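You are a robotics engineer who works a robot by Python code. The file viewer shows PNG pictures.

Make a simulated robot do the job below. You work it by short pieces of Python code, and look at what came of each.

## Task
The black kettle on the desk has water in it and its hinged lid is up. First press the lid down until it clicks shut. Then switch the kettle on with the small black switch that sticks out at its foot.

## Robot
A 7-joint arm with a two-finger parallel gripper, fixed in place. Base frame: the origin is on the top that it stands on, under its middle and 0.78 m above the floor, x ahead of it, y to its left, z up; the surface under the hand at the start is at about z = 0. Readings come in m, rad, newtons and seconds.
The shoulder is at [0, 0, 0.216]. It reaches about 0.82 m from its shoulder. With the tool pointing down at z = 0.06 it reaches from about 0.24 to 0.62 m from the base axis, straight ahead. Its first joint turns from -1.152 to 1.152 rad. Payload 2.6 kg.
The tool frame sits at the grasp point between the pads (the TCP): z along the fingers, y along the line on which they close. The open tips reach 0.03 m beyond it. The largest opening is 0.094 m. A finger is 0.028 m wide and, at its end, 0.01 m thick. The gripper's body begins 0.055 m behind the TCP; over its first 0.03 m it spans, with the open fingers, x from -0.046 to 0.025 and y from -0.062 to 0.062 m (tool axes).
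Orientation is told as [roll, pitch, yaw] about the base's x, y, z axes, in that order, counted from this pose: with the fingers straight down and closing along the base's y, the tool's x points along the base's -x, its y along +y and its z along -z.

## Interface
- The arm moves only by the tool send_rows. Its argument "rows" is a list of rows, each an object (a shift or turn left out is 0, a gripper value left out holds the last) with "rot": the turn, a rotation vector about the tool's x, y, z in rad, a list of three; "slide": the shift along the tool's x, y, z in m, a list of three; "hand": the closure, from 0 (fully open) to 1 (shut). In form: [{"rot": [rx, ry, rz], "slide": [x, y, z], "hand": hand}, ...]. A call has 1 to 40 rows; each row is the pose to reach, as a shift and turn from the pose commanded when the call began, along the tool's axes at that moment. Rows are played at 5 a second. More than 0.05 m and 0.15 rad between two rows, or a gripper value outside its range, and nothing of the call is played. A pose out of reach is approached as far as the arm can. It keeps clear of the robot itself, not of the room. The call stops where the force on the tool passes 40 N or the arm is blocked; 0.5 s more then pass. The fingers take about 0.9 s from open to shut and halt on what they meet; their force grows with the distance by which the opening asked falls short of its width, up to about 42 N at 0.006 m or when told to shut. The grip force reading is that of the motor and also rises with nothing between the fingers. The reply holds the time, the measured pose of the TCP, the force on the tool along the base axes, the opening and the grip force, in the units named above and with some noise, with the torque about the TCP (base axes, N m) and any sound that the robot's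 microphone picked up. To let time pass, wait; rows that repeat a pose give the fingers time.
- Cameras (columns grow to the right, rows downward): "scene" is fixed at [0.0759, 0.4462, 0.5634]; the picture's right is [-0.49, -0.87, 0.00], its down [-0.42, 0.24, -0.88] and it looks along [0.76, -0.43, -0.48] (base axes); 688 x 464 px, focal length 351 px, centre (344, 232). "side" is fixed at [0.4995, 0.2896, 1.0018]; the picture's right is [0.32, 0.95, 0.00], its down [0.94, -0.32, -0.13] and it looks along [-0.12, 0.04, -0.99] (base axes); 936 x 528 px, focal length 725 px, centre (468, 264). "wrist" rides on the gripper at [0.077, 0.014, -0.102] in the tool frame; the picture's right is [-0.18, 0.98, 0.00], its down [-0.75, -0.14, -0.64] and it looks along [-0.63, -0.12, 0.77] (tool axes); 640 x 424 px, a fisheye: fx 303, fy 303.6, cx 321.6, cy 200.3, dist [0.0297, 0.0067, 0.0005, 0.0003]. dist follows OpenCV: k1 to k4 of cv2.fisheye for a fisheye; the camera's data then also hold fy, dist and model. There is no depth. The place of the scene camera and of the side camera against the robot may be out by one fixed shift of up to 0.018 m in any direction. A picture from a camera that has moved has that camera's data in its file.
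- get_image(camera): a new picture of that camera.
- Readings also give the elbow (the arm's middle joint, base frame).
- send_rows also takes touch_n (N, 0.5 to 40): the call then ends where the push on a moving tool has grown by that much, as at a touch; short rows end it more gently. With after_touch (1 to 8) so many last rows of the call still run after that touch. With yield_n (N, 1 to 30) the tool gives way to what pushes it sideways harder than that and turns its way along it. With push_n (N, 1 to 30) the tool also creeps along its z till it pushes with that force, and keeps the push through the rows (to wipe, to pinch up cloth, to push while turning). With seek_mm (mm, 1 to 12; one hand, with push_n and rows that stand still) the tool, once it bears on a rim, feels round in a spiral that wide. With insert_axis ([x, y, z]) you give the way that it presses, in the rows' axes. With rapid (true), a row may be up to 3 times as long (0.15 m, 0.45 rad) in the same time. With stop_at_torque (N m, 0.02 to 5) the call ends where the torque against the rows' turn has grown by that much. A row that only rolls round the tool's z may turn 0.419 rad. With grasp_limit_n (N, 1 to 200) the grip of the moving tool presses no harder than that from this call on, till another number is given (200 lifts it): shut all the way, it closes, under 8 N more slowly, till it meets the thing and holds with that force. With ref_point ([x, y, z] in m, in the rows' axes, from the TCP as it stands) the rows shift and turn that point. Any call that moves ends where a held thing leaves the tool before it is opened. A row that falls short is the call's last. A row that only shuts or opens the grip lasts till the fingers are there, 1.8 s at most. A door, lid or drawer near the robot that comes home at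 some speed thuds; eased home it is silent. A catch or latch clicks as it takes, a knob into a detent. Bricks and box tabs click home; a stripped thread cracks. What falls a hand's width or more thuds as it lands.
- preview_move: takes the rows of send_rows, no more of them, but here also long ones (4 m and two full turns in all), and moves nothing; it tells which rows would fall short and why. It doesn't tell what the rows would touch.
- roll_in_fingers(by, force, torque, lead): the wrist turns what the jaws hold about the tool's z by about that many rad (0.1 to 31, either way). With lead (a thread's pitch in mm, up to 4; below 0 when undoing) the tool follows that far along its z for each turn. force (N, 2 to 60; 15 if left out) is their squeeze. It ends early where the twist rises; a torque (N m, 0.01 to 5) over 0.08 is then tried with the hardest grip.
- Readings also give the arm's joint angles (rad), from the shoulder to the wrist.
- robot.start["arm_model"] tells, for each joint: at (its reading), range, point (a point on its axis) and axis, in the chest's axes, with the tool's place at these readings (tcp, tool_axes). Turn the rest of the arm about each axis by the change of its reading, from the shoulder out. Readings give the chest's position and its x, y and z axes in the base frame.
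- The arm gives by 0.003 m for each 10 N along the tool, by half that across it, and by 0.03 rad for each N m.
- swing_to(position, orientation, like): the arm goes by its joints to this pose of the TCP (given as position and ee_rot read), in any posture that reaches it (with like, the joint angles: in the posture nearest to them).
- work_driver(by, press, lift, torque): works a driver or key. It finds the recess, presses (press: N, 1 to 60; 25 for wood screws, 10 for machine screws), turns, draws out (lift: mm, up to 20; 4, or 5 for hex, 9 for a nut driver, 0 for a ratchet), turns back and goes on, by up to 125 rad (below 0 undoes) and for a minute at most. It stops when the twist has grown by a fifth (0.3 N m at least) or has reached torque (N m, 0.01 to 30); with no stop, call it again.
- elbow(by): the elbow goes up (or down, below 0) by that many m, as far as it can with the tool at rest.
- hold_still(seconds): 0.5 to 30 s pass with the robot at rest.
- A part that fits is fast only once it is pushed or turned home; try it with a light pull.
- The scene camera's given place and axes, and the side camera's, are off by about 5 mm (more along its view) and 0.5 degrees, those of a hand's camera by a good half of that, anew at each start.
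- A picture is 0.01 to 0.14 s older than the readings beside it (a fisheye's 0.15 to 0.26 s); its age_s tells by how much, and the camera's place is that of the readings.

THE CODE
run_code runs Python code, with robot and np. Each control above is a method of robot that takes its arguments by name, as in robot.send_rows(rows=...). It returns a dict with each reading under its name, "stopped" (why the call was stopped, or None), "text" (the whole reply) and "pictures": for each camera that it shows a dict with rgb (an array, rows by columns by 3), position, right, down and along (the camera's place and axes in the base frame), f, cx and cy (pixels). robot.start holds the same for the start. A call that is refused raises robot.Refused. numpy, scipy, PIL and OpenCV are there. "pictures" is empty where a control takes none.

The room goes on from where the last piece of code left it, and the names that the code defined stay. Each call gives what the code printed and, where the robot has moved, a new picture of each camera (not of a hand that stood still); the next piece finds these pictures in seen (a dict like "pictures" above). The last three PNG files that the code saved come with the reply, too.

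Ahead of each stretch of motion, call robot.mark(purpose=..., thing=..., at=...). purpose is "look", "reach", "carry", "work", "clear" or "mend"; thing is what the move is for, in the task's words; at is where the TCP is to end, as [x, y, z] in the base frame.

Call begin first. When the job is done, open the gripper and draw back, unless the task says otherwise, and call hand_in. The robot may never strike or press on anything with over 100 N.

Request:
begin()

```text
The code runs in /workdir/runs/start0.
clock: 0.0
position: [0.228, 0.2546, 0.4442]
ee_rot: [0.002, 0.0, -0.001]
contact_force: [0.1, 0.0, -0.2]
moment: [-0.02, 0.01, 0.0]
grip_width: 0.094
finger_force: 0.1
joint angles: [-0.836, 0.086, 0.007, 1.175, -0.909, 2.402, -0.066]
elbow: [0.0365, 0.0403, 0.5206]
chest position: [-0.0009, -0.0004, 0.2162]
chest axes: [[1.0, -0.0002, 0.0], [0.0002, 1.0, 0.0], [0.0, 0.0, 1.0]]
at 0 s; pictures: scene, wrist, side
```

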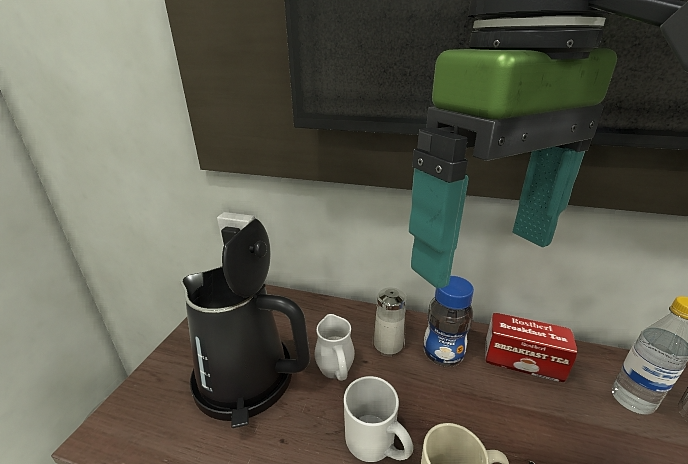

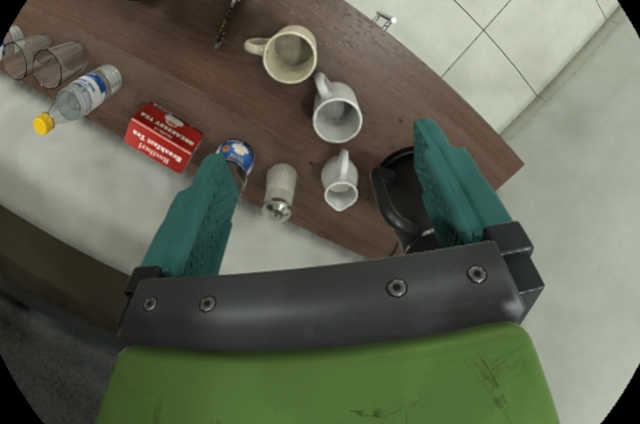

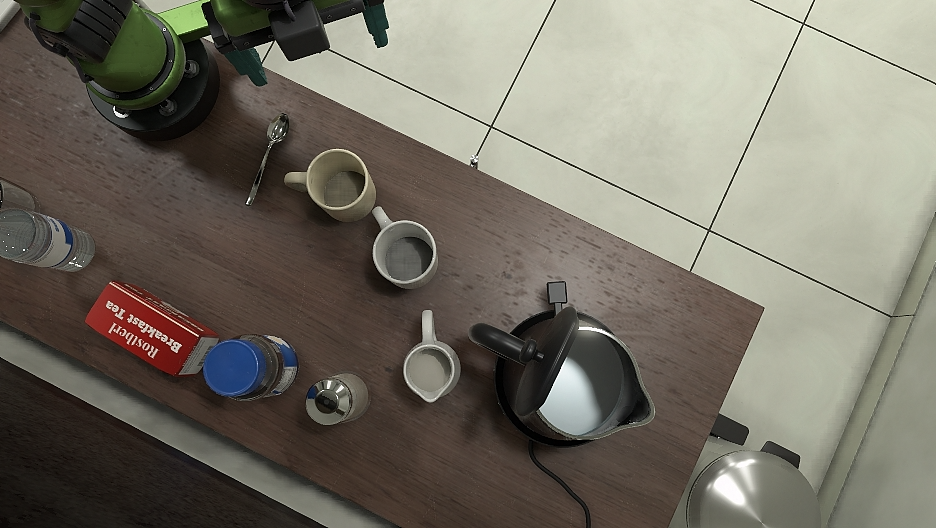

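```python
from PIL import Image
import cv2
P=robot.start['pictures']
for k,v in P.items():
    print(k,{a:b for a,b in v.items() if a!='rgb'})
print(robot.start['arm_model'])
def crop(img,x0,y0,x1,y1,s,name,gamma=0.6):
    a=img[y0:y1,x0:x1].astype(float)/255
    a=(a**gamma*255).astype(np.uint8)
    a=cv2.resize(a,None,fx=s,fy=s,interpolation=cv2.INTER_CUBIC)
    Image.fromarray(a).save(name)
crop(P['scene']['rgb'],160,200,340,440,5,'a.png')
crop(P['side']['rgb'],450,260,680,470,5,'b.png')
crop(P['wrist']['rgb'],340,100,540,300,4,'c.png')
```

```text
scene {'position': array([0.0759, 0.4462, 0.5634]), 'right': array([-0.4898, -0.8718,  0.    ]), 'down': array([-0.4186,  0.2352, -0.8772]), 'along': array([ 0.7648, -0.4296, -0.4802]), 'f': 351.3, 'cx': 344.0, 'cy': 232.0, 'age_s': 0.034}
wrist {'position': array([0.1494, 0.2693, 0.5452]), 'right': array([0.1859, 0.9826, 0.0022]), 'down': array([ 0.754 , -0.144 ,  0.6409]), 'along': array([ 0.63  , -0.1175, -0.7676]), 'f': 303.0, 'cx': 321.6, 'cy': 200.3, 'fy': 303.6, 'dist': array([0.0297, 0.0067, 0.0005, 0.0003]), 'model': 'fisheye', 'age_s': 0.196}
side {'position': array([0.4995, 0.2896, 1.0018]), 'right': array([0.3191, 0.9477, 0.    ]), 'down': array([ 0.94  , -0.3165, -0.1275]), 'along': array([-0.1208,  0.0407, -0.9918]), 'f': 725.3, 'cx': 468.0, 'cy': 264.0, 'age_s': 0.091}
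{'at': [-0.83619, 0.08587, 0.00628, 1.17513, -0.91001, 2.4014, -0.06702], 'range': [[-1.11701, 1.11701], [-1.46608, 2.05949], [-2.56563, 2.56563], [0.03491, 2.56563], [-2.86234, 2.86234], [-2.86234, 2.86234], [-3.00197, 3.00197]], 'point': [[0.0, 0.0, -0.116], [0.0, 0.0, 0.0], [0.0054, 0.0059, 0.0927], [0.0363, 0.0404, 0.3065], [0.0935, 0.1046, 0.3632], [0.2272, 0.2544, 0.4274], [0.2272, 0.2545, 0.3624]], 'axis': [[0.0, 0.0, -1.0], [-0.7421, 0.6703, 0.0], [0.0575, 0.0637, 0.9963], [-0.7462, 0.6657, 0.0005], [0.6341, 0.7106, 0.3048], [0.059, 0.865, -0.4984], [-0.0003, 0.0021, -1.0]], 'slides': [False, False, False, False, False, False, False], 'tcp': [0.2272, 0.2548, 0.2274], 'tool_axes': [[-1.0, 0.0014, 0.0003], [0.0014, 1.0, 0.0021], [-0.0003, 0.0021, -1.0]]}
at 0 s; pictures: a.png, b.png, c.png
```

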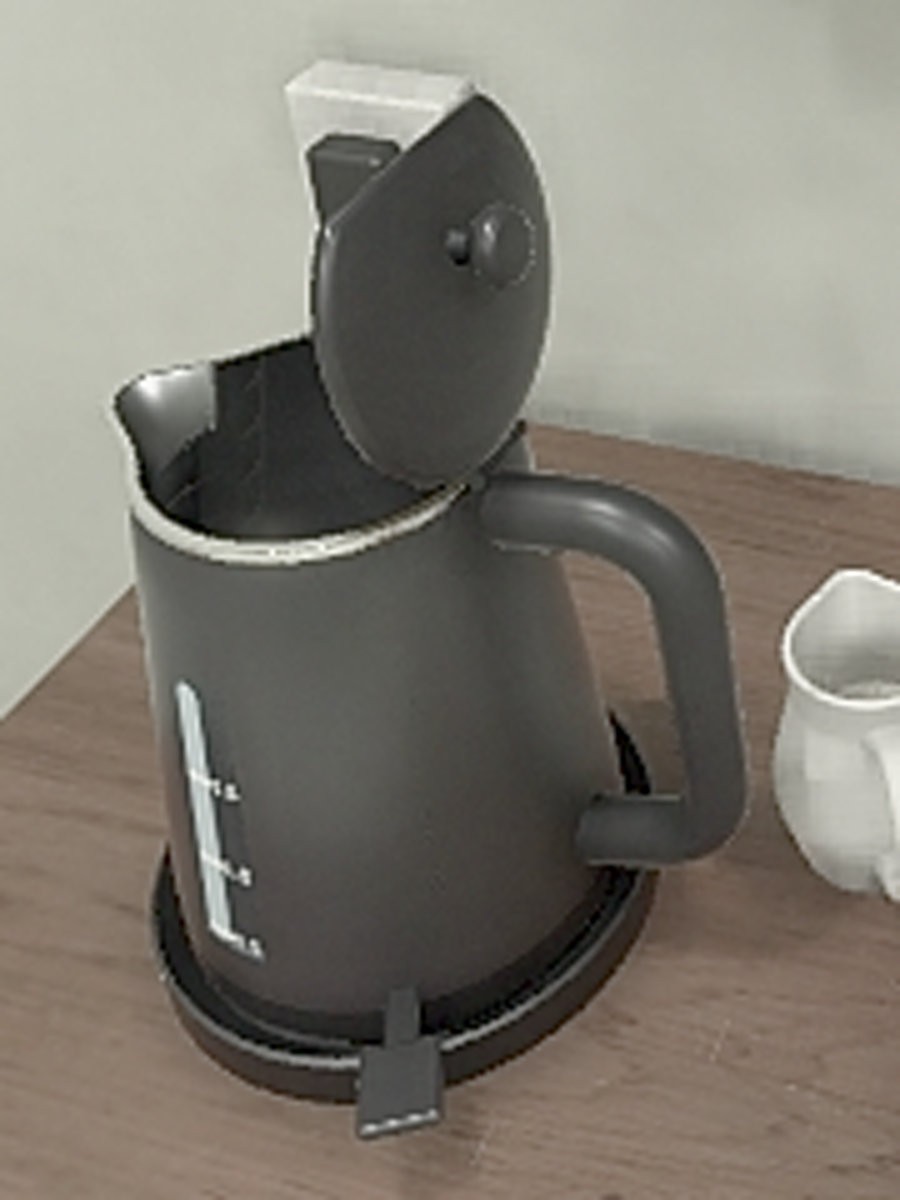

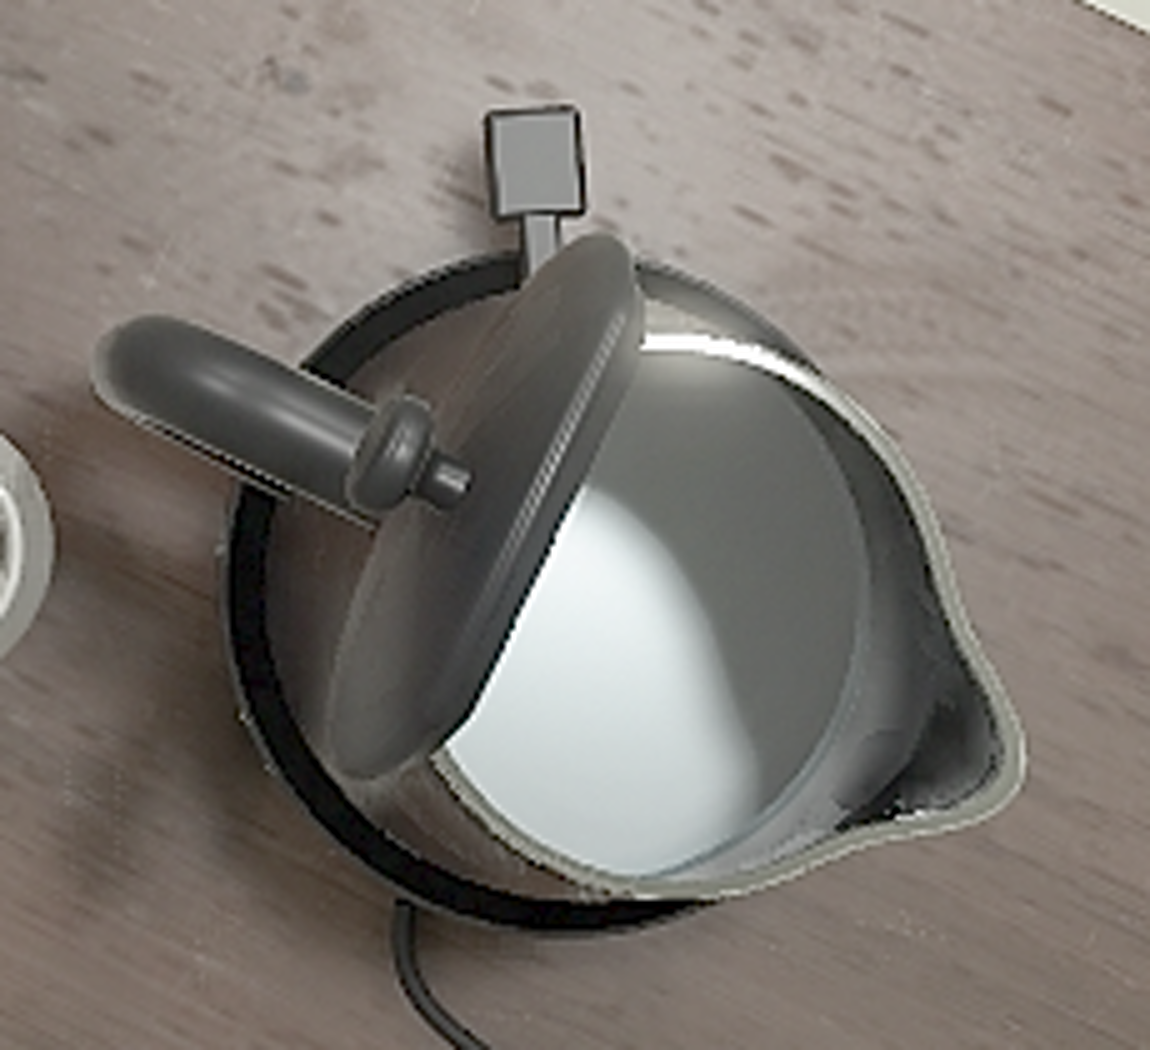

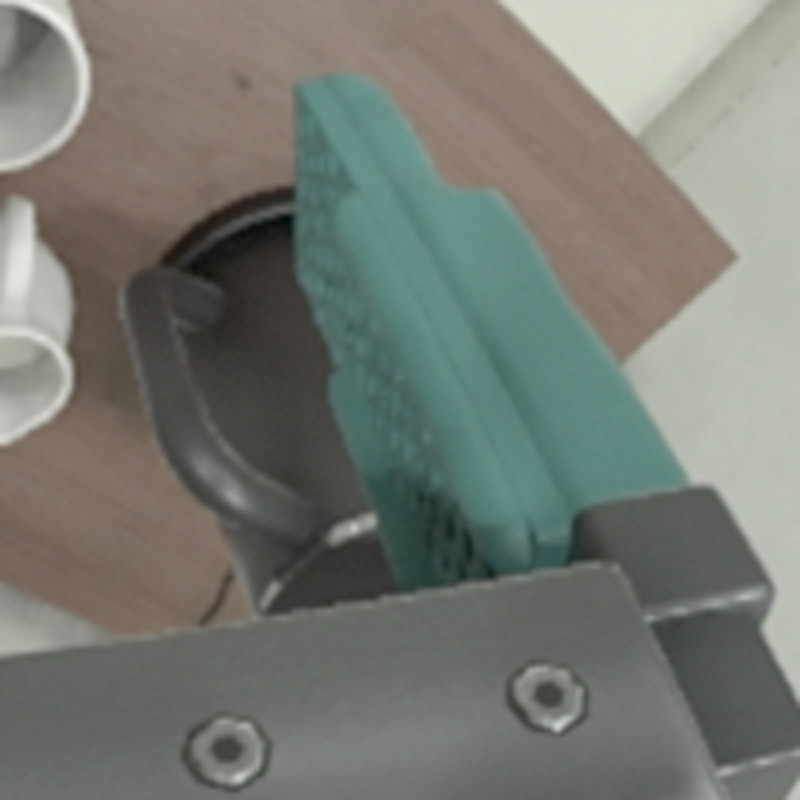

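```python
from scipy.spatial.transform import Rotation as Rot
np.set_printoptions(precision=4,suppress=True)
def ray(c,u,v):
    if c.get('model')=='fisheye':
        K=np.array([[c['f'],0,c['cx']],[0,c['fy'],c['cy']],[0,0,1]])
        x,y=cv2.fisheye.undistortPoints(np.array([[[u,v]]],float),K,np.array(c['dist']))[0,0]
    else:
        x=(u-c['cx'])/c['f'];y=(v-c['cy'])/c['f']
    d=x*c['right']+y*c['down']+c['along']
    return np.array(c['position']),d/np.linalg.norm(d)
def proj(c,p):
    q=np.array(p)-c['position']
    q=np.array([q@c['right'],q@c['down'],q@c['along']])
    if c.get('model')=='fisheye':
        r=np.hypot(q[0],q[1]);th=np.arctan2(r,q[2]);k=c['dist']
        td=th*(1+k[0]*th**2+k[1]*th**4+k[2]*th**6+k[3]*th**8)
        return np.array([c['cx']+c['f']*td*q[0]/r,c['cy']+c['fy']*td*q[1]/r])
    return np.array([c['cx']+c['f']*q[0]/q[2],c['cy']+c['f']*q[1]/q[2]])
def tri(*obs):
    A=np.zeros((3,3));b=np.zeros(3);rs=[ray(*o) for o in obs]
    for o,d in rs:
        M=np.eye(3)-np.outer(d,d);A+=M;b+=M@o
    p=np.linalg.solve(A,b)
    return p,[round(float(np.linalg.norm(np.cross(p-o,d))),4) for o,d in rs]
def onz(c,u,v,z):
    o,d=ray(c,u,v);return o+d*(z-o[2])/d[2]
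sc,sd,wr=P['scene'],P['side'],P['wrist']
A=lambda x,y:(sc,160+(x+.5)/5-.5,200+(y+.5)/5-.5)
B=lambda x,y:(sd,450+(x+.5)/5-.5,260+(y+.5)/5-.5)
pts={'knob':(A(500,245),B(392,452)),'stem base':(A(455,245),B(462,488)),'sw centre':(A(400,1080),B(535,160)),
'sw c1':(A(358,1130),B(578,108)),'sw c2':(A(440,1115),B(487,113)),
'spout':(A(117,398),B(1015,790)),'lid cornerL':(A(325,230),B(630,300)),'lid cornerR':(A(478,92),B(455,720)),'hinge':(A(470,485),B(420,500))}
for k,v in pts.items(): print(k,*tri(*v))
print('desk corner',*tri((sc,53,456),(sd,764,307)),*tri((sc,53,456),(sd,764,307),(wr,524,164)), onz(wr,524,164,0),onz(sc,53,456,0),onz(sd,764,307,0))
print('blue cap',*tri((sc,455,286),(sd,231,368)))
print('salt top',*tri((sc,391,293),(sd,326,401)),*tri((wr,276,211),(sd,326,401)),*tri((sc,391,293),(wr,276,211)))
tcp=np.array(robot.start['position'])
for s in (1,-1):
    for dx in (-.014,.014):
        p=tcp+[dx,s*0.052,-.03]
        print(s,dx,proj(sc,p),proj(sd,p),proj(wr,p))
print(proj(sd,[0,0,0]))
crop(P['scene']['rgb'],390,130,610,310,5,'a.png')
crop(P['side']['rgb'],200,0,420,110,5,'b.png')
crop(P['side']['rgb'],50,0,270,170,5,'c.png')
```

```text
knob [0.5106 0.3437 0.3013] [0.0028, 0.0028]
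stem base [0.5214 0.3542 0.2986] [0.003, 0.003]
sw centre [0.4547 0.4238 0.051 ] [0.0037, 0.0037]
sw c1 [0.4454 0.4391 0.0502] [0.0038, 0.0038]
sw c2 [0.4388 0.4161 0.049 ] [0.0038, 0.0038]
spout [0.6219 0.4512 0.2148] [0.0043, 0.0043]
lid cornerL [0.4979 0.3922 0.3272] [0.0032, 0.0032]
lid cornerR [0.5592 0.3345 0.3268] [0.0049, 0.0049]
hinge [0.5247 0.3565 0.2095] [0.0004, 0.0004]
desk corner [0.5646 0.6913 0.0034] [0.0061, 0.0061] [0.5655 0.6892 0.0073] [0.0066, 0.0067, 0.0045] [0.5763 0.6945 0.    ] [0.5656 0.686  0.    ] [0.5648 0.6993 0.    ]
blue cap [0.4226 0.0282 0.1744] [0.0047, 0.0047]
salt top [0.493  0.1138 0.1434] [0.0033, 0.0033] [0.4951 0.1175 0.1354] [0.0024, 0.0024] [0.4642 0.1332 0.1717] [0.0002, 0.0002]
1 -0.014 [424.0548 291.5809] [379.982   30.6321] [422.5073 115.3945]
1 0.014 [398.7999 270.7289] [390.042   60.4095] [422.6365 163.4373]
-1 -0.014 [524.3497 251.6574] [262.8966  67.9225] [217.0889 150.4015]
-1 0.014 [495.7341 236.6952] [272.3775  98.113 ] [235.4469 192.2512]
[166.056   89.9079]
at 0 s; pictures: a.png, b.png, c.png
```

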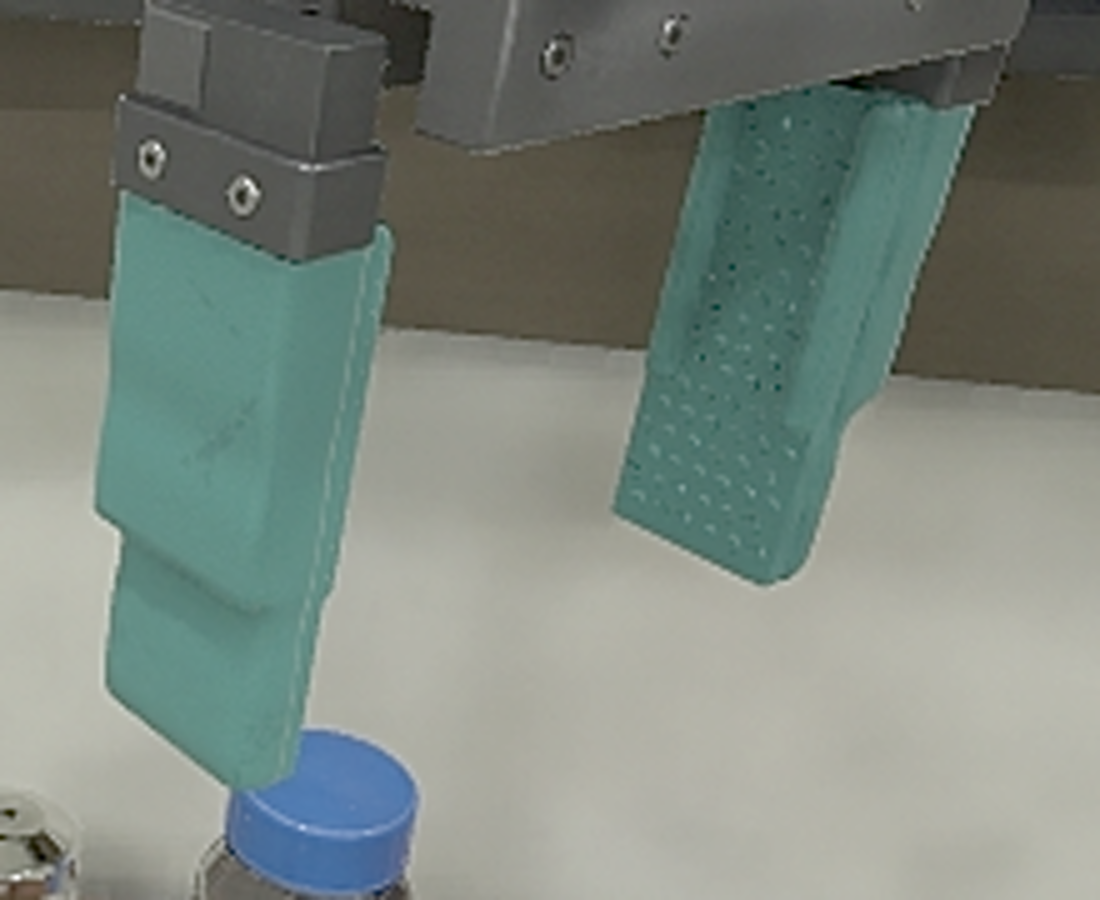

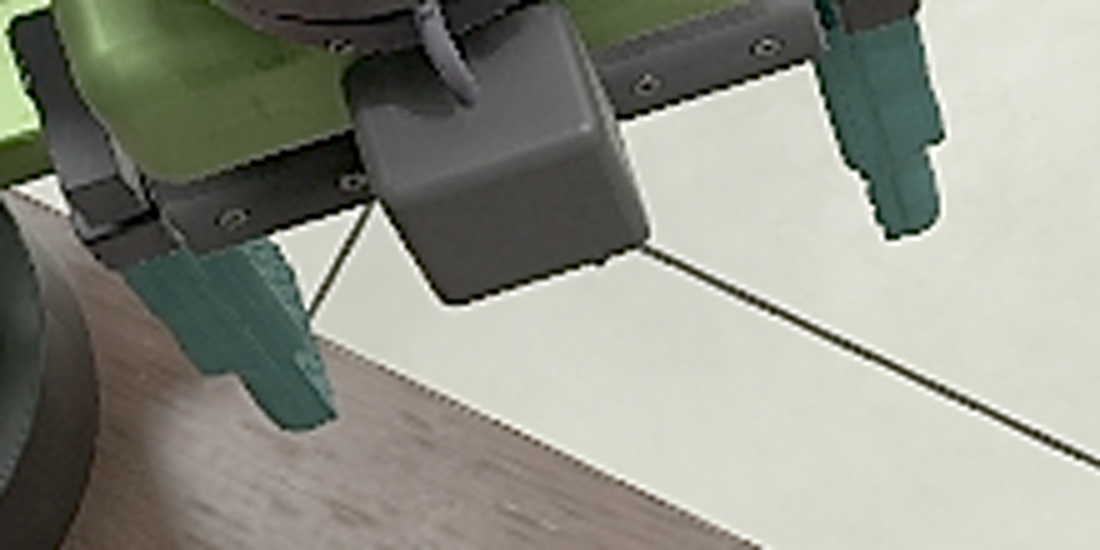

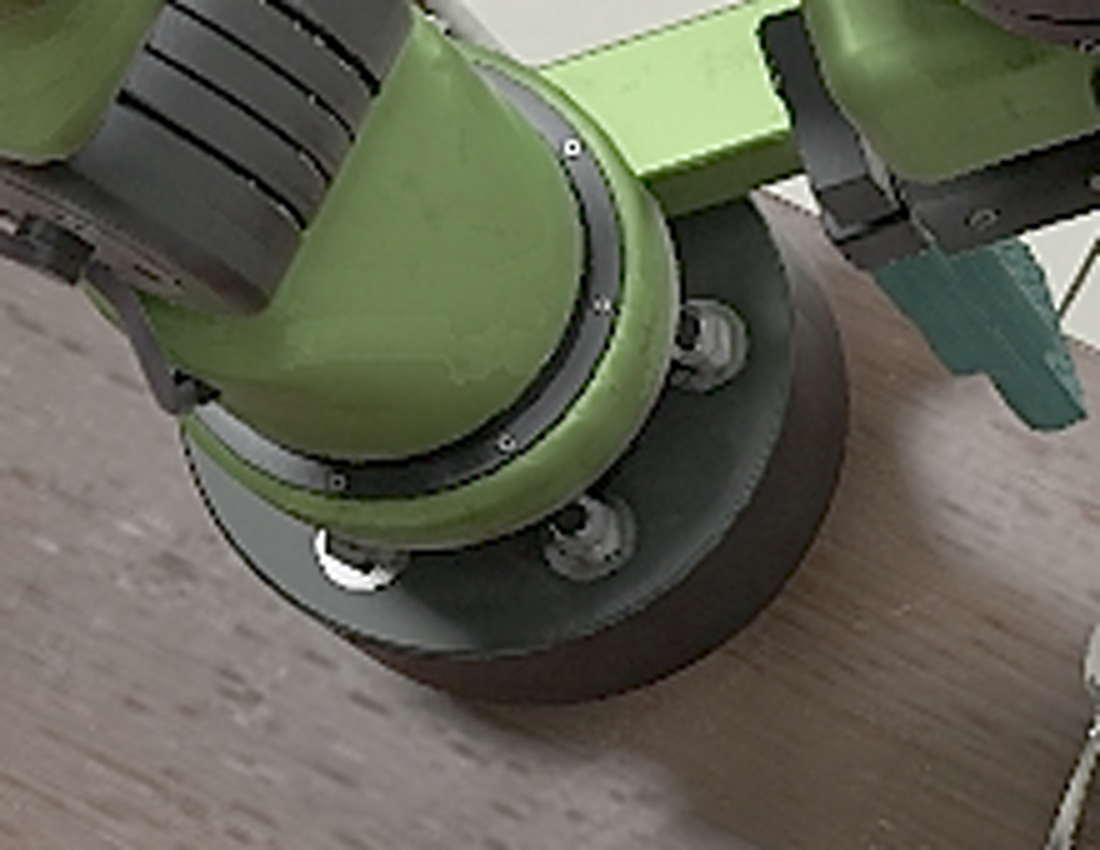

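```python
def avg(cam,n=6):
    ims=[robot.get_image(camera=cam) for _ in range(n)]
    c=dict(ims[-1]['pictures'][cam])
    c['rgb']=np.mean([i['pictures'][cam]['rgb'].astype(float) for i in ims],0).astype(np.uint8)
    for k in ('position','right','down','along'):
        c[k]=np.mean([i['pictures'][cam][k] for i in ims],0)
    return c
crop(P['scene']['rgb'],300,264,600,464,4,'a.png',0.8)
crop(P['side']['rgb'],70,130,470,440,3,'b.png',0.8)
crop(P['wrist']['rgb'],110,10,390,240,4,'c.png',0.8)
```

```text
at 0 s; pictures: a.png, b.png, c.png
```

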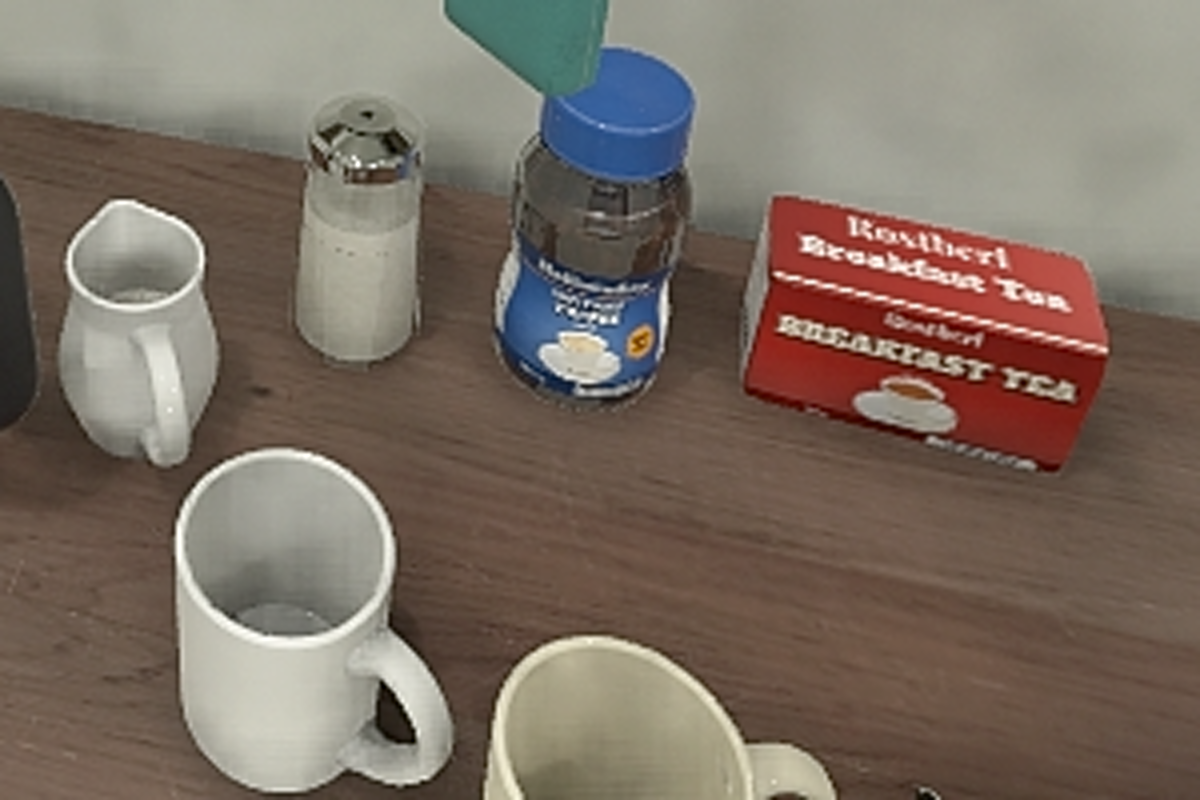

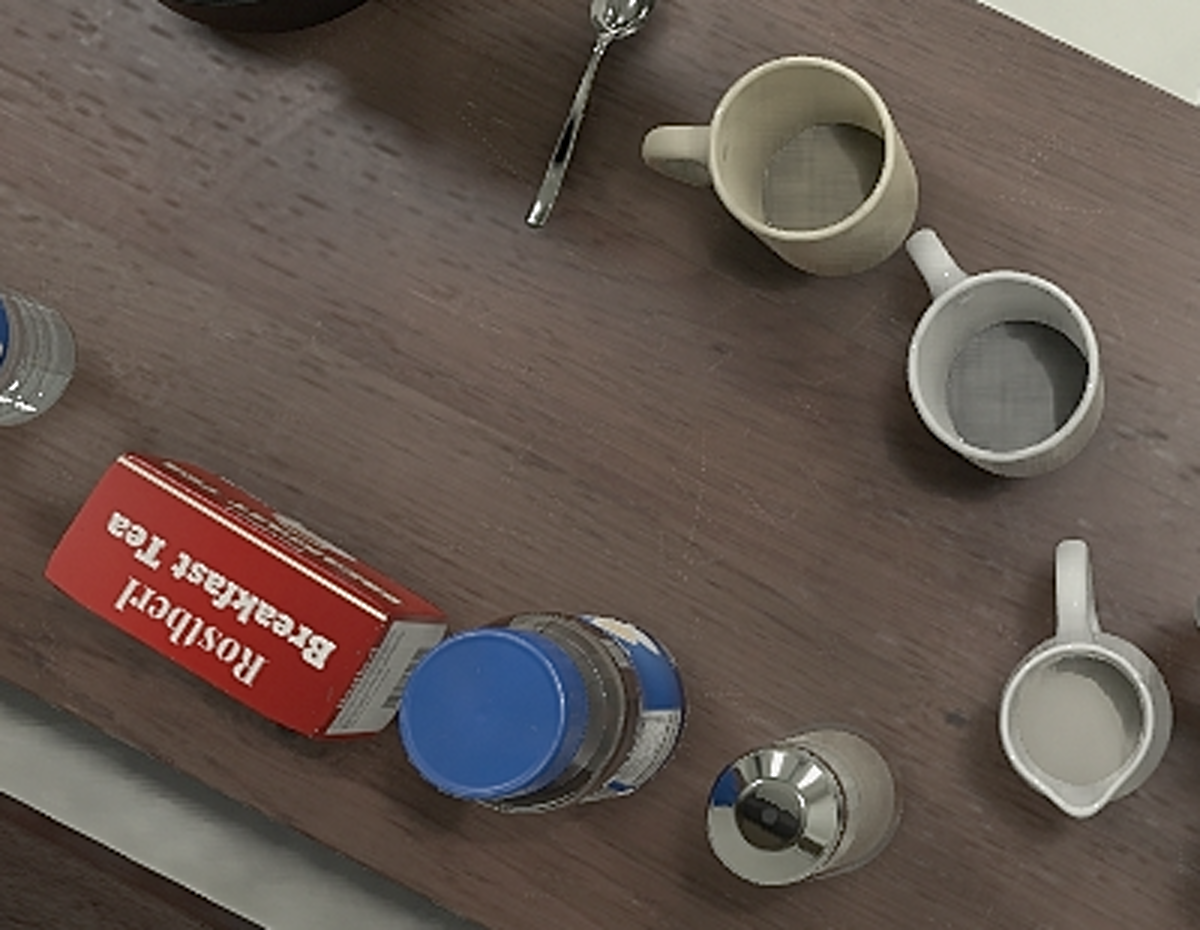

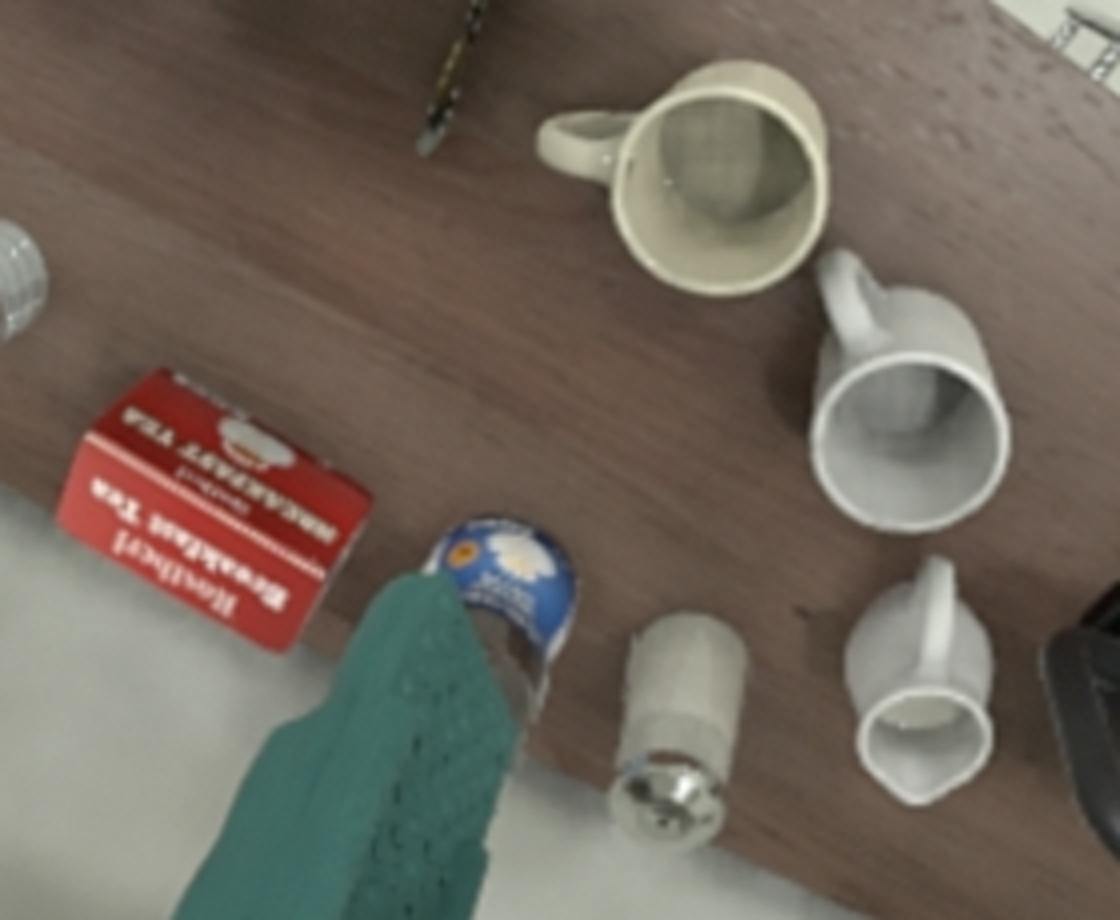

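```python
from scipy.optimize import least_squares
def px(x0,y0,s): return lambda x,y:(x0+(x+.5)/s,y0+(y+.5)/s)
a=px(300,264,4);b=px(70,130,3);c=px(110,10,4)
a0=px(160,200,5);b0=px(450,260,5);c0=px(340,100,4)
a1=px(390,130,5);b1=px(200,0,5)
cams={'sc':sc,'sd':sd,'w0':wr}
feat={
'tea1':{'sc':a(772,272),'sd':b(387,620),'w0':c(324,576)},
'tea2':{'sc':a(1107,351),'sd':b(119,458),'w0':c(86,435)},
'tea3':{'sc':a(773,196),'sd':b(319,739),'w0':c(283,655)},
'tea4':{'sc':a(1085,260),'sd':b(45,575),'w0':c(55,520)},
'tea5':{'sc':a(744,391),'sd':b(447,617),'w0':c(373,497)},
'salt':{'sc':a(367,114),'sd':b(768,815),'w0':c(667,817)},
'jugtip':{'sc':a(121,202),'sd':b(1081,815),'w0':c(917,802)},
'mugw':{'sc':a(286,545),'sd':b(1003,367),'w0':c(910,443)},
'spot':{'sc':a(260,391),'sd':b(958,717),'w0':c(803,611)},
'corner':{'sc':(53.5,456.5),'sd':(764.5,307.5),'w0':c0(737,258)},
'spoon':{'sd':b(535,224),'w0':c(424,153)},
'mugy':{'sd':b(802,148),'w0':c(717,192)},
'knob':{'sc':a0(500,245),'sd':b0(392,452)},
'stem':{'sc':a0(455,245),'sd':b0(462,488)},
'swc':{'sc':a0(400,1080),'sd':b0(535,160)},
'sw1':{'sc':a0(358,1130),'sd':b0(578,108)},
'sw2':{'sc':a0(440,1115),'sd':b0(487,113)},
'sw3':{'sc':a0(362,1047),'sd':b0(585,210)},
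'sw4':{'sc':a0(438,1036),'sd':b0(494,217)},
'spout':{'sc':a0(117,398),'sd':b0(1015,790)},
'cap':{'sc':a(620,90),'sd':b(483,713)},
}
Rt=np.array(robot.start['arm_model']['tool_axes']).T
known=[('sc',a1(105,692),tcp+[.014,.057,-.03]),('sc',a1(240,795),tcp+[-.014,.057,-.03]),
('sc',a1(612,512),tcp+[.014,-.047,-.03]),('sc',a1(765,586),tcp+[-.014,-.047,-.03]),
('sd',b1(888,240),tcp+[.014,.047,-.03]),('sd',b1(338,418),tcp+[.014,-.047,-.03]),
('w0',c0(297,85),tcp+[-.014,.047,-.03]),('w0',c(445,570),tcp+[-.014,-.047,-.03]),('w0',c(515,730),tcp+[.014,-.047,-.03]),('w0',c0(297,272),tcp+[.014,.047,-.03])]
def adj(cam,t,r,sh=np.zeros(3)):
    M=np.array([cam['right'],cam['down'],cam['along']]).T
    M2=M@Rot.from_rotvec(r).as_matrix()
    o=dict(cam);o['position']=cam['position']+M@t+sh
    o['right'],o['down'],o['along']=M2.T
    return o
def corr(name,cam,x):
    if name.startswith('sc'): return adj(cam,x[3:6],x[6:9],x[:3])
    if name.startswith('s'): return adj(cam,x[9:12],x[12:15],x[:3])
    return adj(cam,x[15:18],x[18:21])
def solve():
    names=list(feat)
    x0=np.concatenate([np.zeros(21)]+[tri(*[(cams[k],*uv) for k,uv in feat[n].items()])[0] for n in names])
    sig=np.array([.01]*3+[.004,.004,.007]+[.007]*3+[.004,.004,.007]+[.007]*3+[.002,.002,.004]+[.004]*3)
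    def res(x):
        C={k:corr(k,v,x) for k,v in cams.items()}
        r=[x[:21]/sig]
        for i,n in enumerate(names):
            p=x[21+3*i:24+3*i]
            for k,uv in feat[n].items(): r.append((proj(C[k],p)-uv)/0.7)
            if n in('spot','corner','tea5'): r.append([p[2]/.001])
        for k,uv,p in known: r.append((proj(C[k],p)-uv)/(2 if k[0]=='s' else 3))
        return np.concatenate(r)
    s=least_squares(res,x0,loss='soft_l1',x_scale=.01)
    print(s.cost,s.x[:21].reshape(-1,3))
    C={k:corr(k,v,s.x) for k,v in cams.items()}
    out={}
    for i,n in enumerate(names):
        p=s.x[21+3*i:24+3*i];out[n]=p
        print(n,p,[np.round(proj(C[k],p)-uv,1) for k,uv in feat[n].items()])
    for k,uv,p in known: print(k,np.round(proj(C[k],p)-uv,1))
    return s.x[:21],C,out
X,C,F=solve()
```

```text
12.857964522557076 [[ 0.0091  0.0031 -0.0079]
 [-0.0004 -0.      0.0025]
 [-0.0016 -0.0105  0.0079]
 [ 0.0005  0.0002  0.002 ]
 [-0.0006 -0.0017  0.0026]
 [ 0.0005 -0.002   0.0027]
 [ 0.0003  0.0016 -0.    ]]
tea1 [ 0.3758 -0.0208  0.0757] [array([0.2, 0.1]), array([0., 0.]), array([0.1, 0.2])]
tea2 [ 0.2735 -0.1099  0.0747] [array([ 0. , -0.3]), array([0.1, 0.1]), array([-0.1, -0.5])]
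tea3 [ 0.4135 -0.063   0.074 ] [array([-0.8,  0. ]), array([-0.9, -0.2]), array([ 0.5, -0.1])]
tea4 [ 0.3106 -0.1531  0.0741] [array([-0.5,  0.3]), array([-0.4, -0.2]), array([0.1, 0.2])]
tea5 [ 0.373  -0.0201  0.0002] [array([0.7, 0.1]), array([0.4, 0.4]), array([-0.1, -0.2])]
salt [0.5045 0.119  0.1335] [array([0.3, 0.5]), array([ 0.6, -0.1]), array([-0.8,  0.9])]
jugtip [0.5447 0.2312 0.0994] [array([-0.4, -0.1]), array([ 0.1, -0.1]), array([-0.6, -0.1])]
mugw [0.3597 0.2579 0.0919] [array([-0.1, -0. ]), array([ 0.1, -0. ]), array([-0.2, -0. ])]
spot [ 0.4896  0.1852 -0.    ] [array([0.2, 0.2]), array([-0.1,  0. ]), array([0.3, 0.3])]
corner [ 0.5749  0.6959 -0.0002] [array([-0.7, -0.6]), array([-0.6,  0.1]), array([ 0.2, -0.5])]
spoon [0.2123 0.0702 0.0051] [array([-0., -0.]), array([0., 0.])]
mugy [0.2438 0.2062 0.0938] [array([-0.2,  0. ]), array([ 0.3, -0. ])]
knob [0.5212 0.3486 0.2927] [array([-0.,  0.]), array([-0.,  0.])]
stem [0.532  0.3591 0.2902] [array([-0.2,  0. ]), array([-0.1,  0. ])]
swc [0.466  0.4295 0.0429] [array([ 0.3, -0. ]), array([ 0.3, -0. ])]
sw1 [0.4567 0.4449 0.0423] [array([ 0.3, -0. ]), array([ 0.2, -0. ])]
sw2 [0.4501 0.4218 0.0409] [array([ 0.2, -0. ]), array([ 0.2, -0. ])]
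sw3 [0.4826 0.4373 0.0436] [array([ 0.2, -0. ]), array([ 0.2, -0. ])]
sw4 [0.4766 0.4147 0.0406] [array([ 0.5, -0. ]), array([ 0.4, -0. ])]
spout [0.6323 0.4566 0.2074] [array([-0.5, -0. ]), array([-0.3,  0.1])]
cap [0.4338 0.0339 0.1633] [array([ 0.1, -0. ]), array([0.1, 0. ])]
sc [-0.4 -0.3]
sc [0.5 1. ]
sc [-0.9 -0.6]
sc [ 0.  -0.1]
sd [-1.4  0.4]
sd [ 0.8 -0.3]
w0 [-1.4 -2.2]
w0 [ 1.2 -1. ]
w0 [2.1 1.8]
w0 [-0.5 -0.2]
at 0 s; pictures: none, as the robot has not moved
```

```python
S,D=C['sc'],C['sd']
def fitcirc(obs,x0):
    def res(x):
        return [np.linalg.norm(onz(cam,*uv,x[2])[:2]-x[:2])-x[3] for cam,uv in obs]
    s=least_squares(res,x0);return s.x,np.array(res(s.x))
rim=[(D,b0(*p)) for p in [(660,342),(740,354),(800,380),(850,418),(900,480),(440,765),(490,828),(560,872),(640,888)]]+[(S,a0(*p)) for p in [(160,525),(200,545),(260,555),(330,548),(400,525),(450,500),(515,440)]]
print(fitcirc(rim,[.57,.4,.2,.06]))
base=[(D,b0(*p)) for p in [(480,255),(380,295),(310,360),(228,520),(228,650),(280,785),(400,895),(560,935),(700,280)]]+[(S,a0(*p)) for p in [(153,920),(175,990),(240,1048),(320,1062),(480,1045),(570,990),(640,910)]]
print(fitcirc(base,[.57,.4,.02,.09]))
print(tri((S,*a0(328,230)),(D,*b0(622,300))),tri((S,*a0(480,94)),(D,*b0(445,690))))
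print(tri((S,*a0(640,520)),(D,*b0(170,375))))
crop(P['scene']['rgb'],210,210,290,310,11,'a.png',0.5)
crop(P['side']['rgb'],500,295,600,425,9,'b.png',0.5)
```

```text
(array([0.5734, 0.3984, 0.2108, 0.0581]), array([-0.0005, -0.0003, -0.0001,  0.    ,  0.0003, -0.0008,  0.0002,
        0.0003, -0.0007,  0.0005,  0.0003,  0.0004, -0.0002, -0.0011,
       -0.0004,  0.0021]))
(array([0.574 , 0.4   , 0.0193, 0.09  ]), array([ 0.0003,  0.0003, -0.0013, -0.0009, -0.0011, -0.    ,  0.0003,
       -0.0002,  0.0005,  0.0013, -0.0001, -0.0004, -0.003 ,  0.001 ,
        0.0012,  0.0022]))
(array([0.508 , 0.3958, 0.3188]), [0.0004, 0.0004]) (array([0.564 , 0.3397, 0.32  ]), [0.0017, 0.0017])
(array([0.4932, 0.3203, 0.2011]), [0.0048, 0.0048])
at 0 s; pictures: a.png, b.png
```

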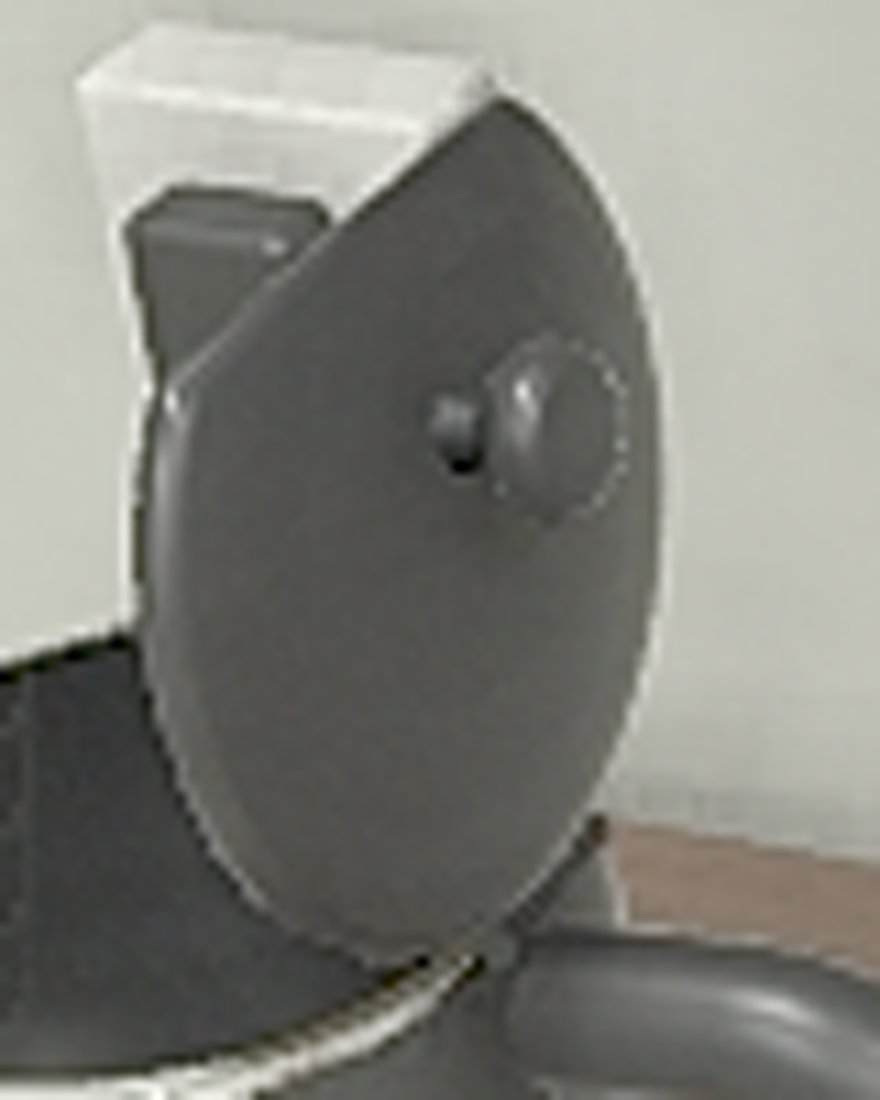

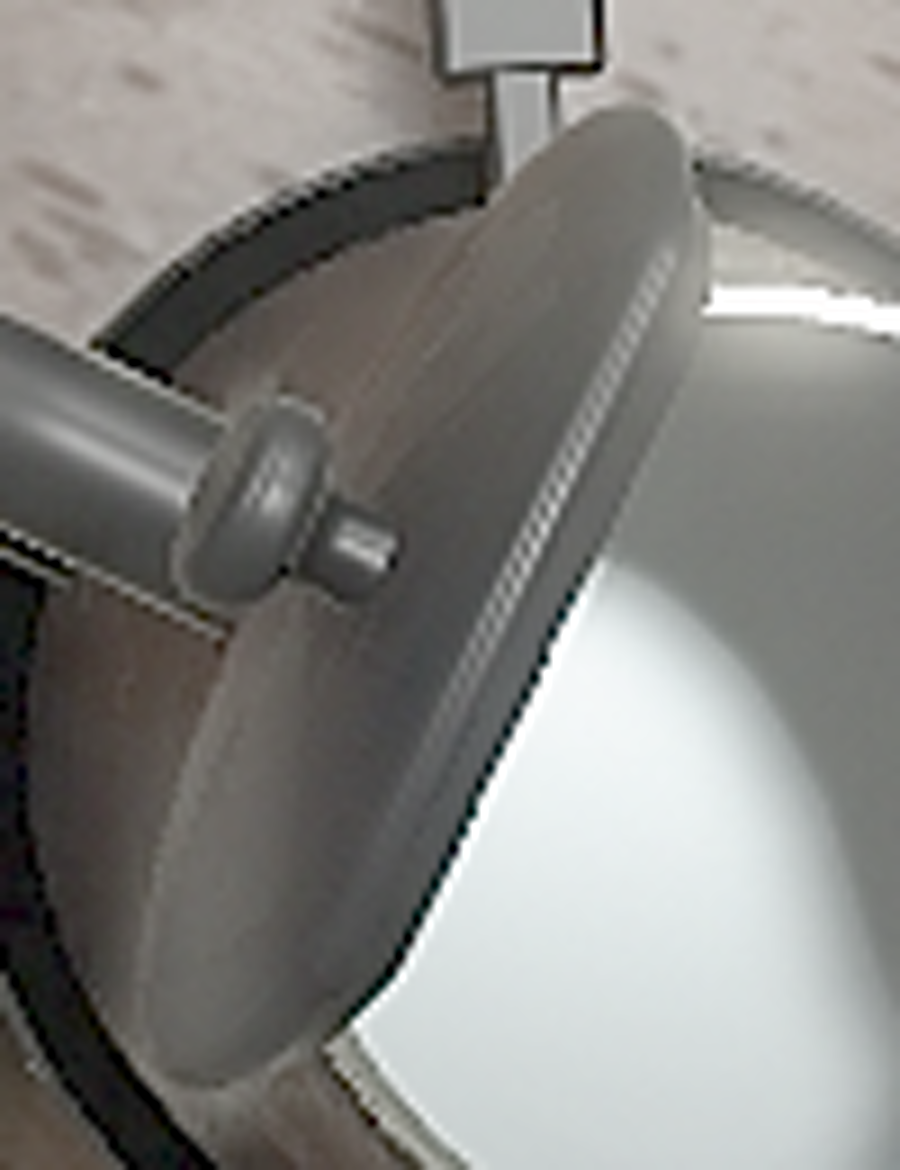

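```python
R0=np.diag([-1.,1,-1])
def Rof(rpy): return Rot.from_euler('xyz',rpy).as_matrix()@R0
K=np.array([.5735,.399,0]);yaw=np.radians(44.3);u=np.array([np.cos(yaw),np.sin(yaw),0]);ez=np.array([0,0,1.]);v=np.cross(ez,u)
H=K-.062*u+.212*ez
Rl=Rof([0,-np.radians(45),yaw])
def arc(deg,extra=0,r=.083):
    t=np.radians(deg);e=np.cos(t)*u+np.sin(t)*ez;n=-np.sin(t)*u+np.cos(t)*ez
    tip=H+r*e+(.008+extra+.014*abs(np.sin(t-np.pi/4)))*n
    return tip-.03*Rl[:,2]
cmd=[np.array(robot.start['position']),Rof(robot.start['ee_rot'])]
def mkrows(poses,frm=None):
    p0,Ra=frm or cmd
    rows=[]
    for q in poses:
        r={'slide':(Ra.T@(q[0]-p0)).tolist(),'rot':Rot.from_matrix(Ra.T@q[1]).as_rotvec().tolist()}
        if len(q)>2 and q[2] is not None: r['hand']=float(q[2])
        rows.append(r)
    return rows
def go(poses,**kw):
    global cmd
    r=robot.send_rows(rows=mkrows(poses),**kw)
    cmd=[np.array(r['position']),Rof(r['ee_rot'])] if r['stopped'] else [poses[-1][0].copy(),poses[-1][1].copy()]
    print(r['text']);return r
def bez(ps,t):
    ps=[np.array(p) for p in ps]
    while len(ps)>1: ps=[(1-t)*p+t*q for p,q in zip(ps,ps[1:])]
    return ps[0]
def path(ps,Ra,Rb,n,h0=None,h1=None):
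    w=Rot.from_matrix(Ra.T@Rb).as_rotvec();out=[]
    for i in range(1,n+1):
        t=i/n;t=t*t*(3-2*t)
        out.append((bez(ps,t),Ra@Rot.from_rotvec(w*t).as_matrix(),None if h0 is None else h0+(h1-h0)*t))
    return out
pre=arc(80,.035)
print(pre,arc(80),arc(0))
hl=1-.04/.094
p1=path([cmd[0],pre-.08*u+.03*ez,pre],cmd[1],Rl,14,0,hl)
p2=[(arc(d),Rl) for d in range(80,-11,-10)]
print(robot.preview_move(rows=mkrows(p1+p2))['text'])
```

```text
[0.4883 0.3159 0.3238] [0.513  0.3399 0.3177] [0.5733 0.3989 0.2511]
every row is in reach
at 0 s; pictures: scene, wrist, side
```

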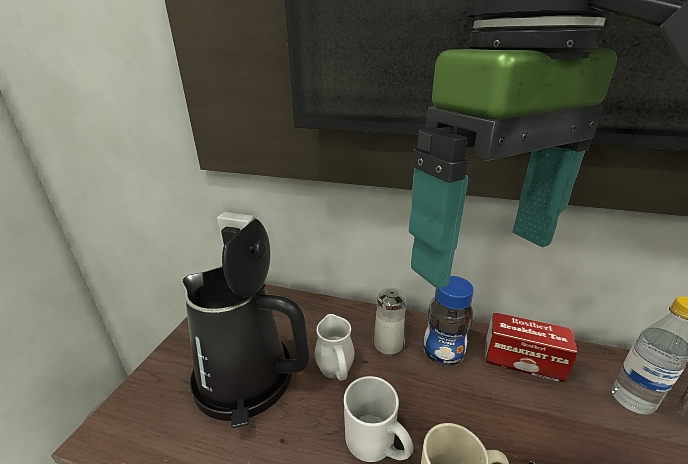

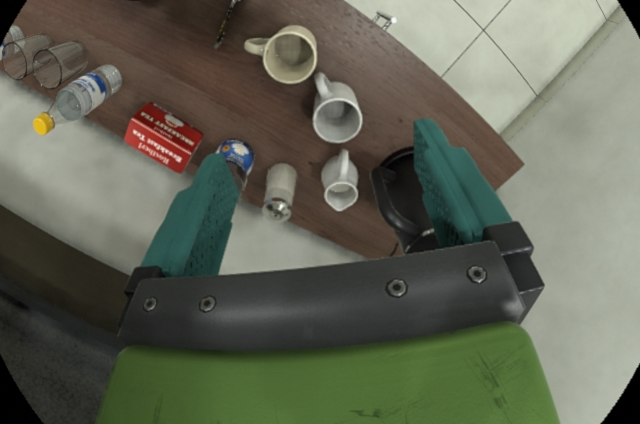

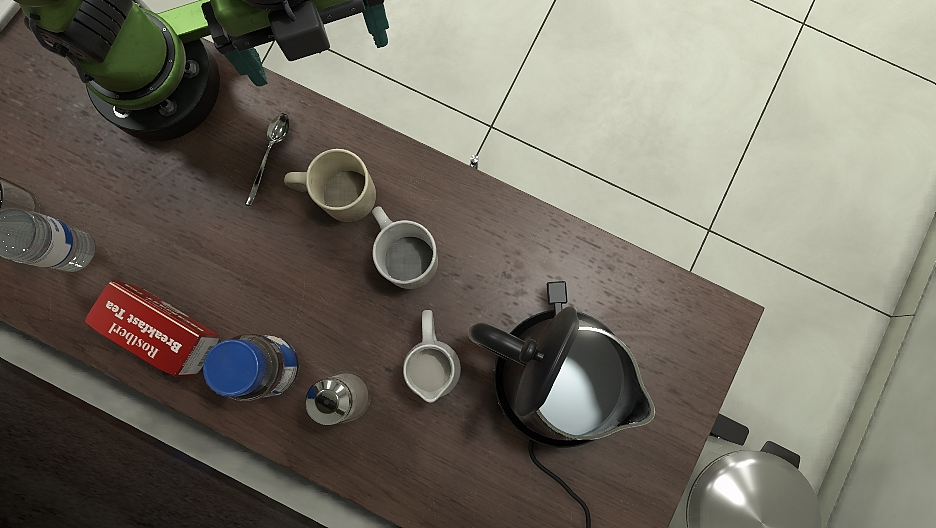

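```python
robot.mark(purpose='reach',thing='kettle lid',at=pre.tolist())
r=go(p1)
```

```text
clock: 3.1
position: [0.4873, 0.3162, 0.3233]
ee_rot: [-0.004, -0.78, 0.774]
contact_force: [0.3, -0.6, -0.5]
moment: [0.02, 0.01, 0.02]
grip_width: 0.0398
finger_force: 0.0
joint angles: [-0.428, 0.354, 0.115, 1.407, 0.04, 0.733, -0.576]
elbow: [0.1203, 0.06, 0.4958]
joints allow a turn about the tool's z of: [4.014, -2.967]
chest position: [-0.0009, -0.0004, 0.2162]
chest axes: [[1.0, 0.0, 0.0], [0.0, 1.0, 0.0], [0.0, 0.0, 1.0]]
at 3 s; pictures: scene, wrist, side
```

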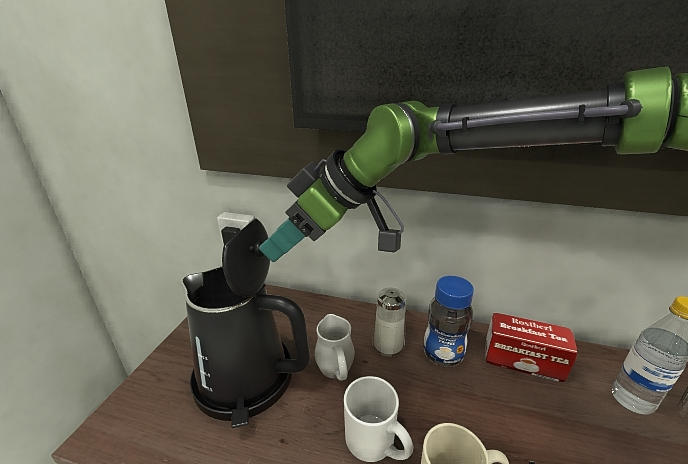

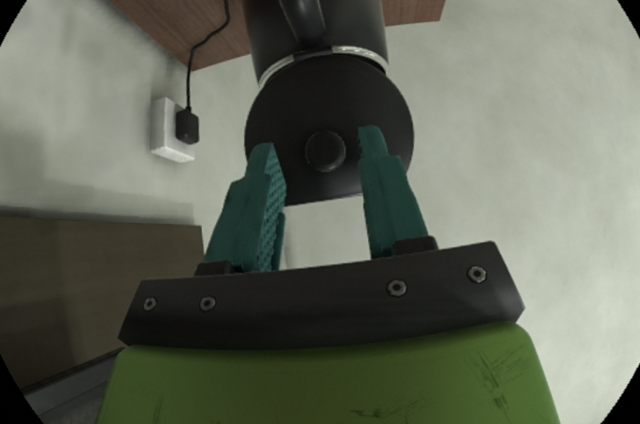

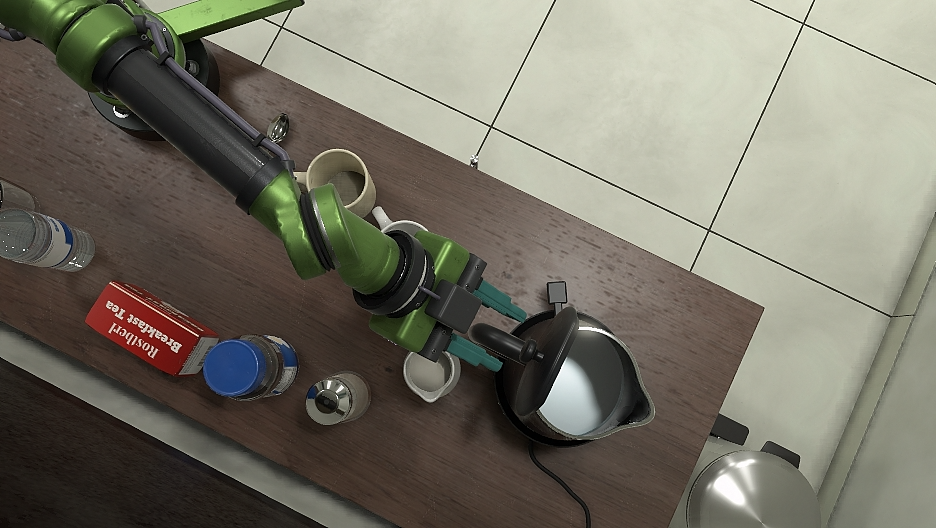

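```python
P1=dict(seen)
W=corr('w',seen['wrist'],X)
print(proj(W,F['knob']),proj(S,W['position']),W['position'])
print(tri((W,325,151),(S,*a0(500,245)),(D,*b0(392,452))))
print(tri((W,287,205),(S,*a0(480,94))))
def onplane(c,uu,vv,p,n):
    o,d=ray(c,uu,vv);return o+d*((p-o)@n)/(d@n)
print('cam low',onplane(S,392,252,W['position']+.013*v,v))
print('handle top',onplane(S,*a0(580,480),K,v))
crop(seen['wrist']['rgb'],220,0,440,230,4,'a.png',0.5)
```

```text
[324.1487 150.155 ] [377.6621 242.6706] [0.3868 0.2391 0.3394]
(array([0.521 , 0.3487, 0.2931]), [0.0003, 0.0003, 0.0003])
(array([0.5576, 0.3399, 0.3211]), [0.0017, 0.0017])
cam low [0.3636 0.2347 0.3374]
handle top [0.5104 0.3374 0.2106]
at 3 s; pictures: a.png
```

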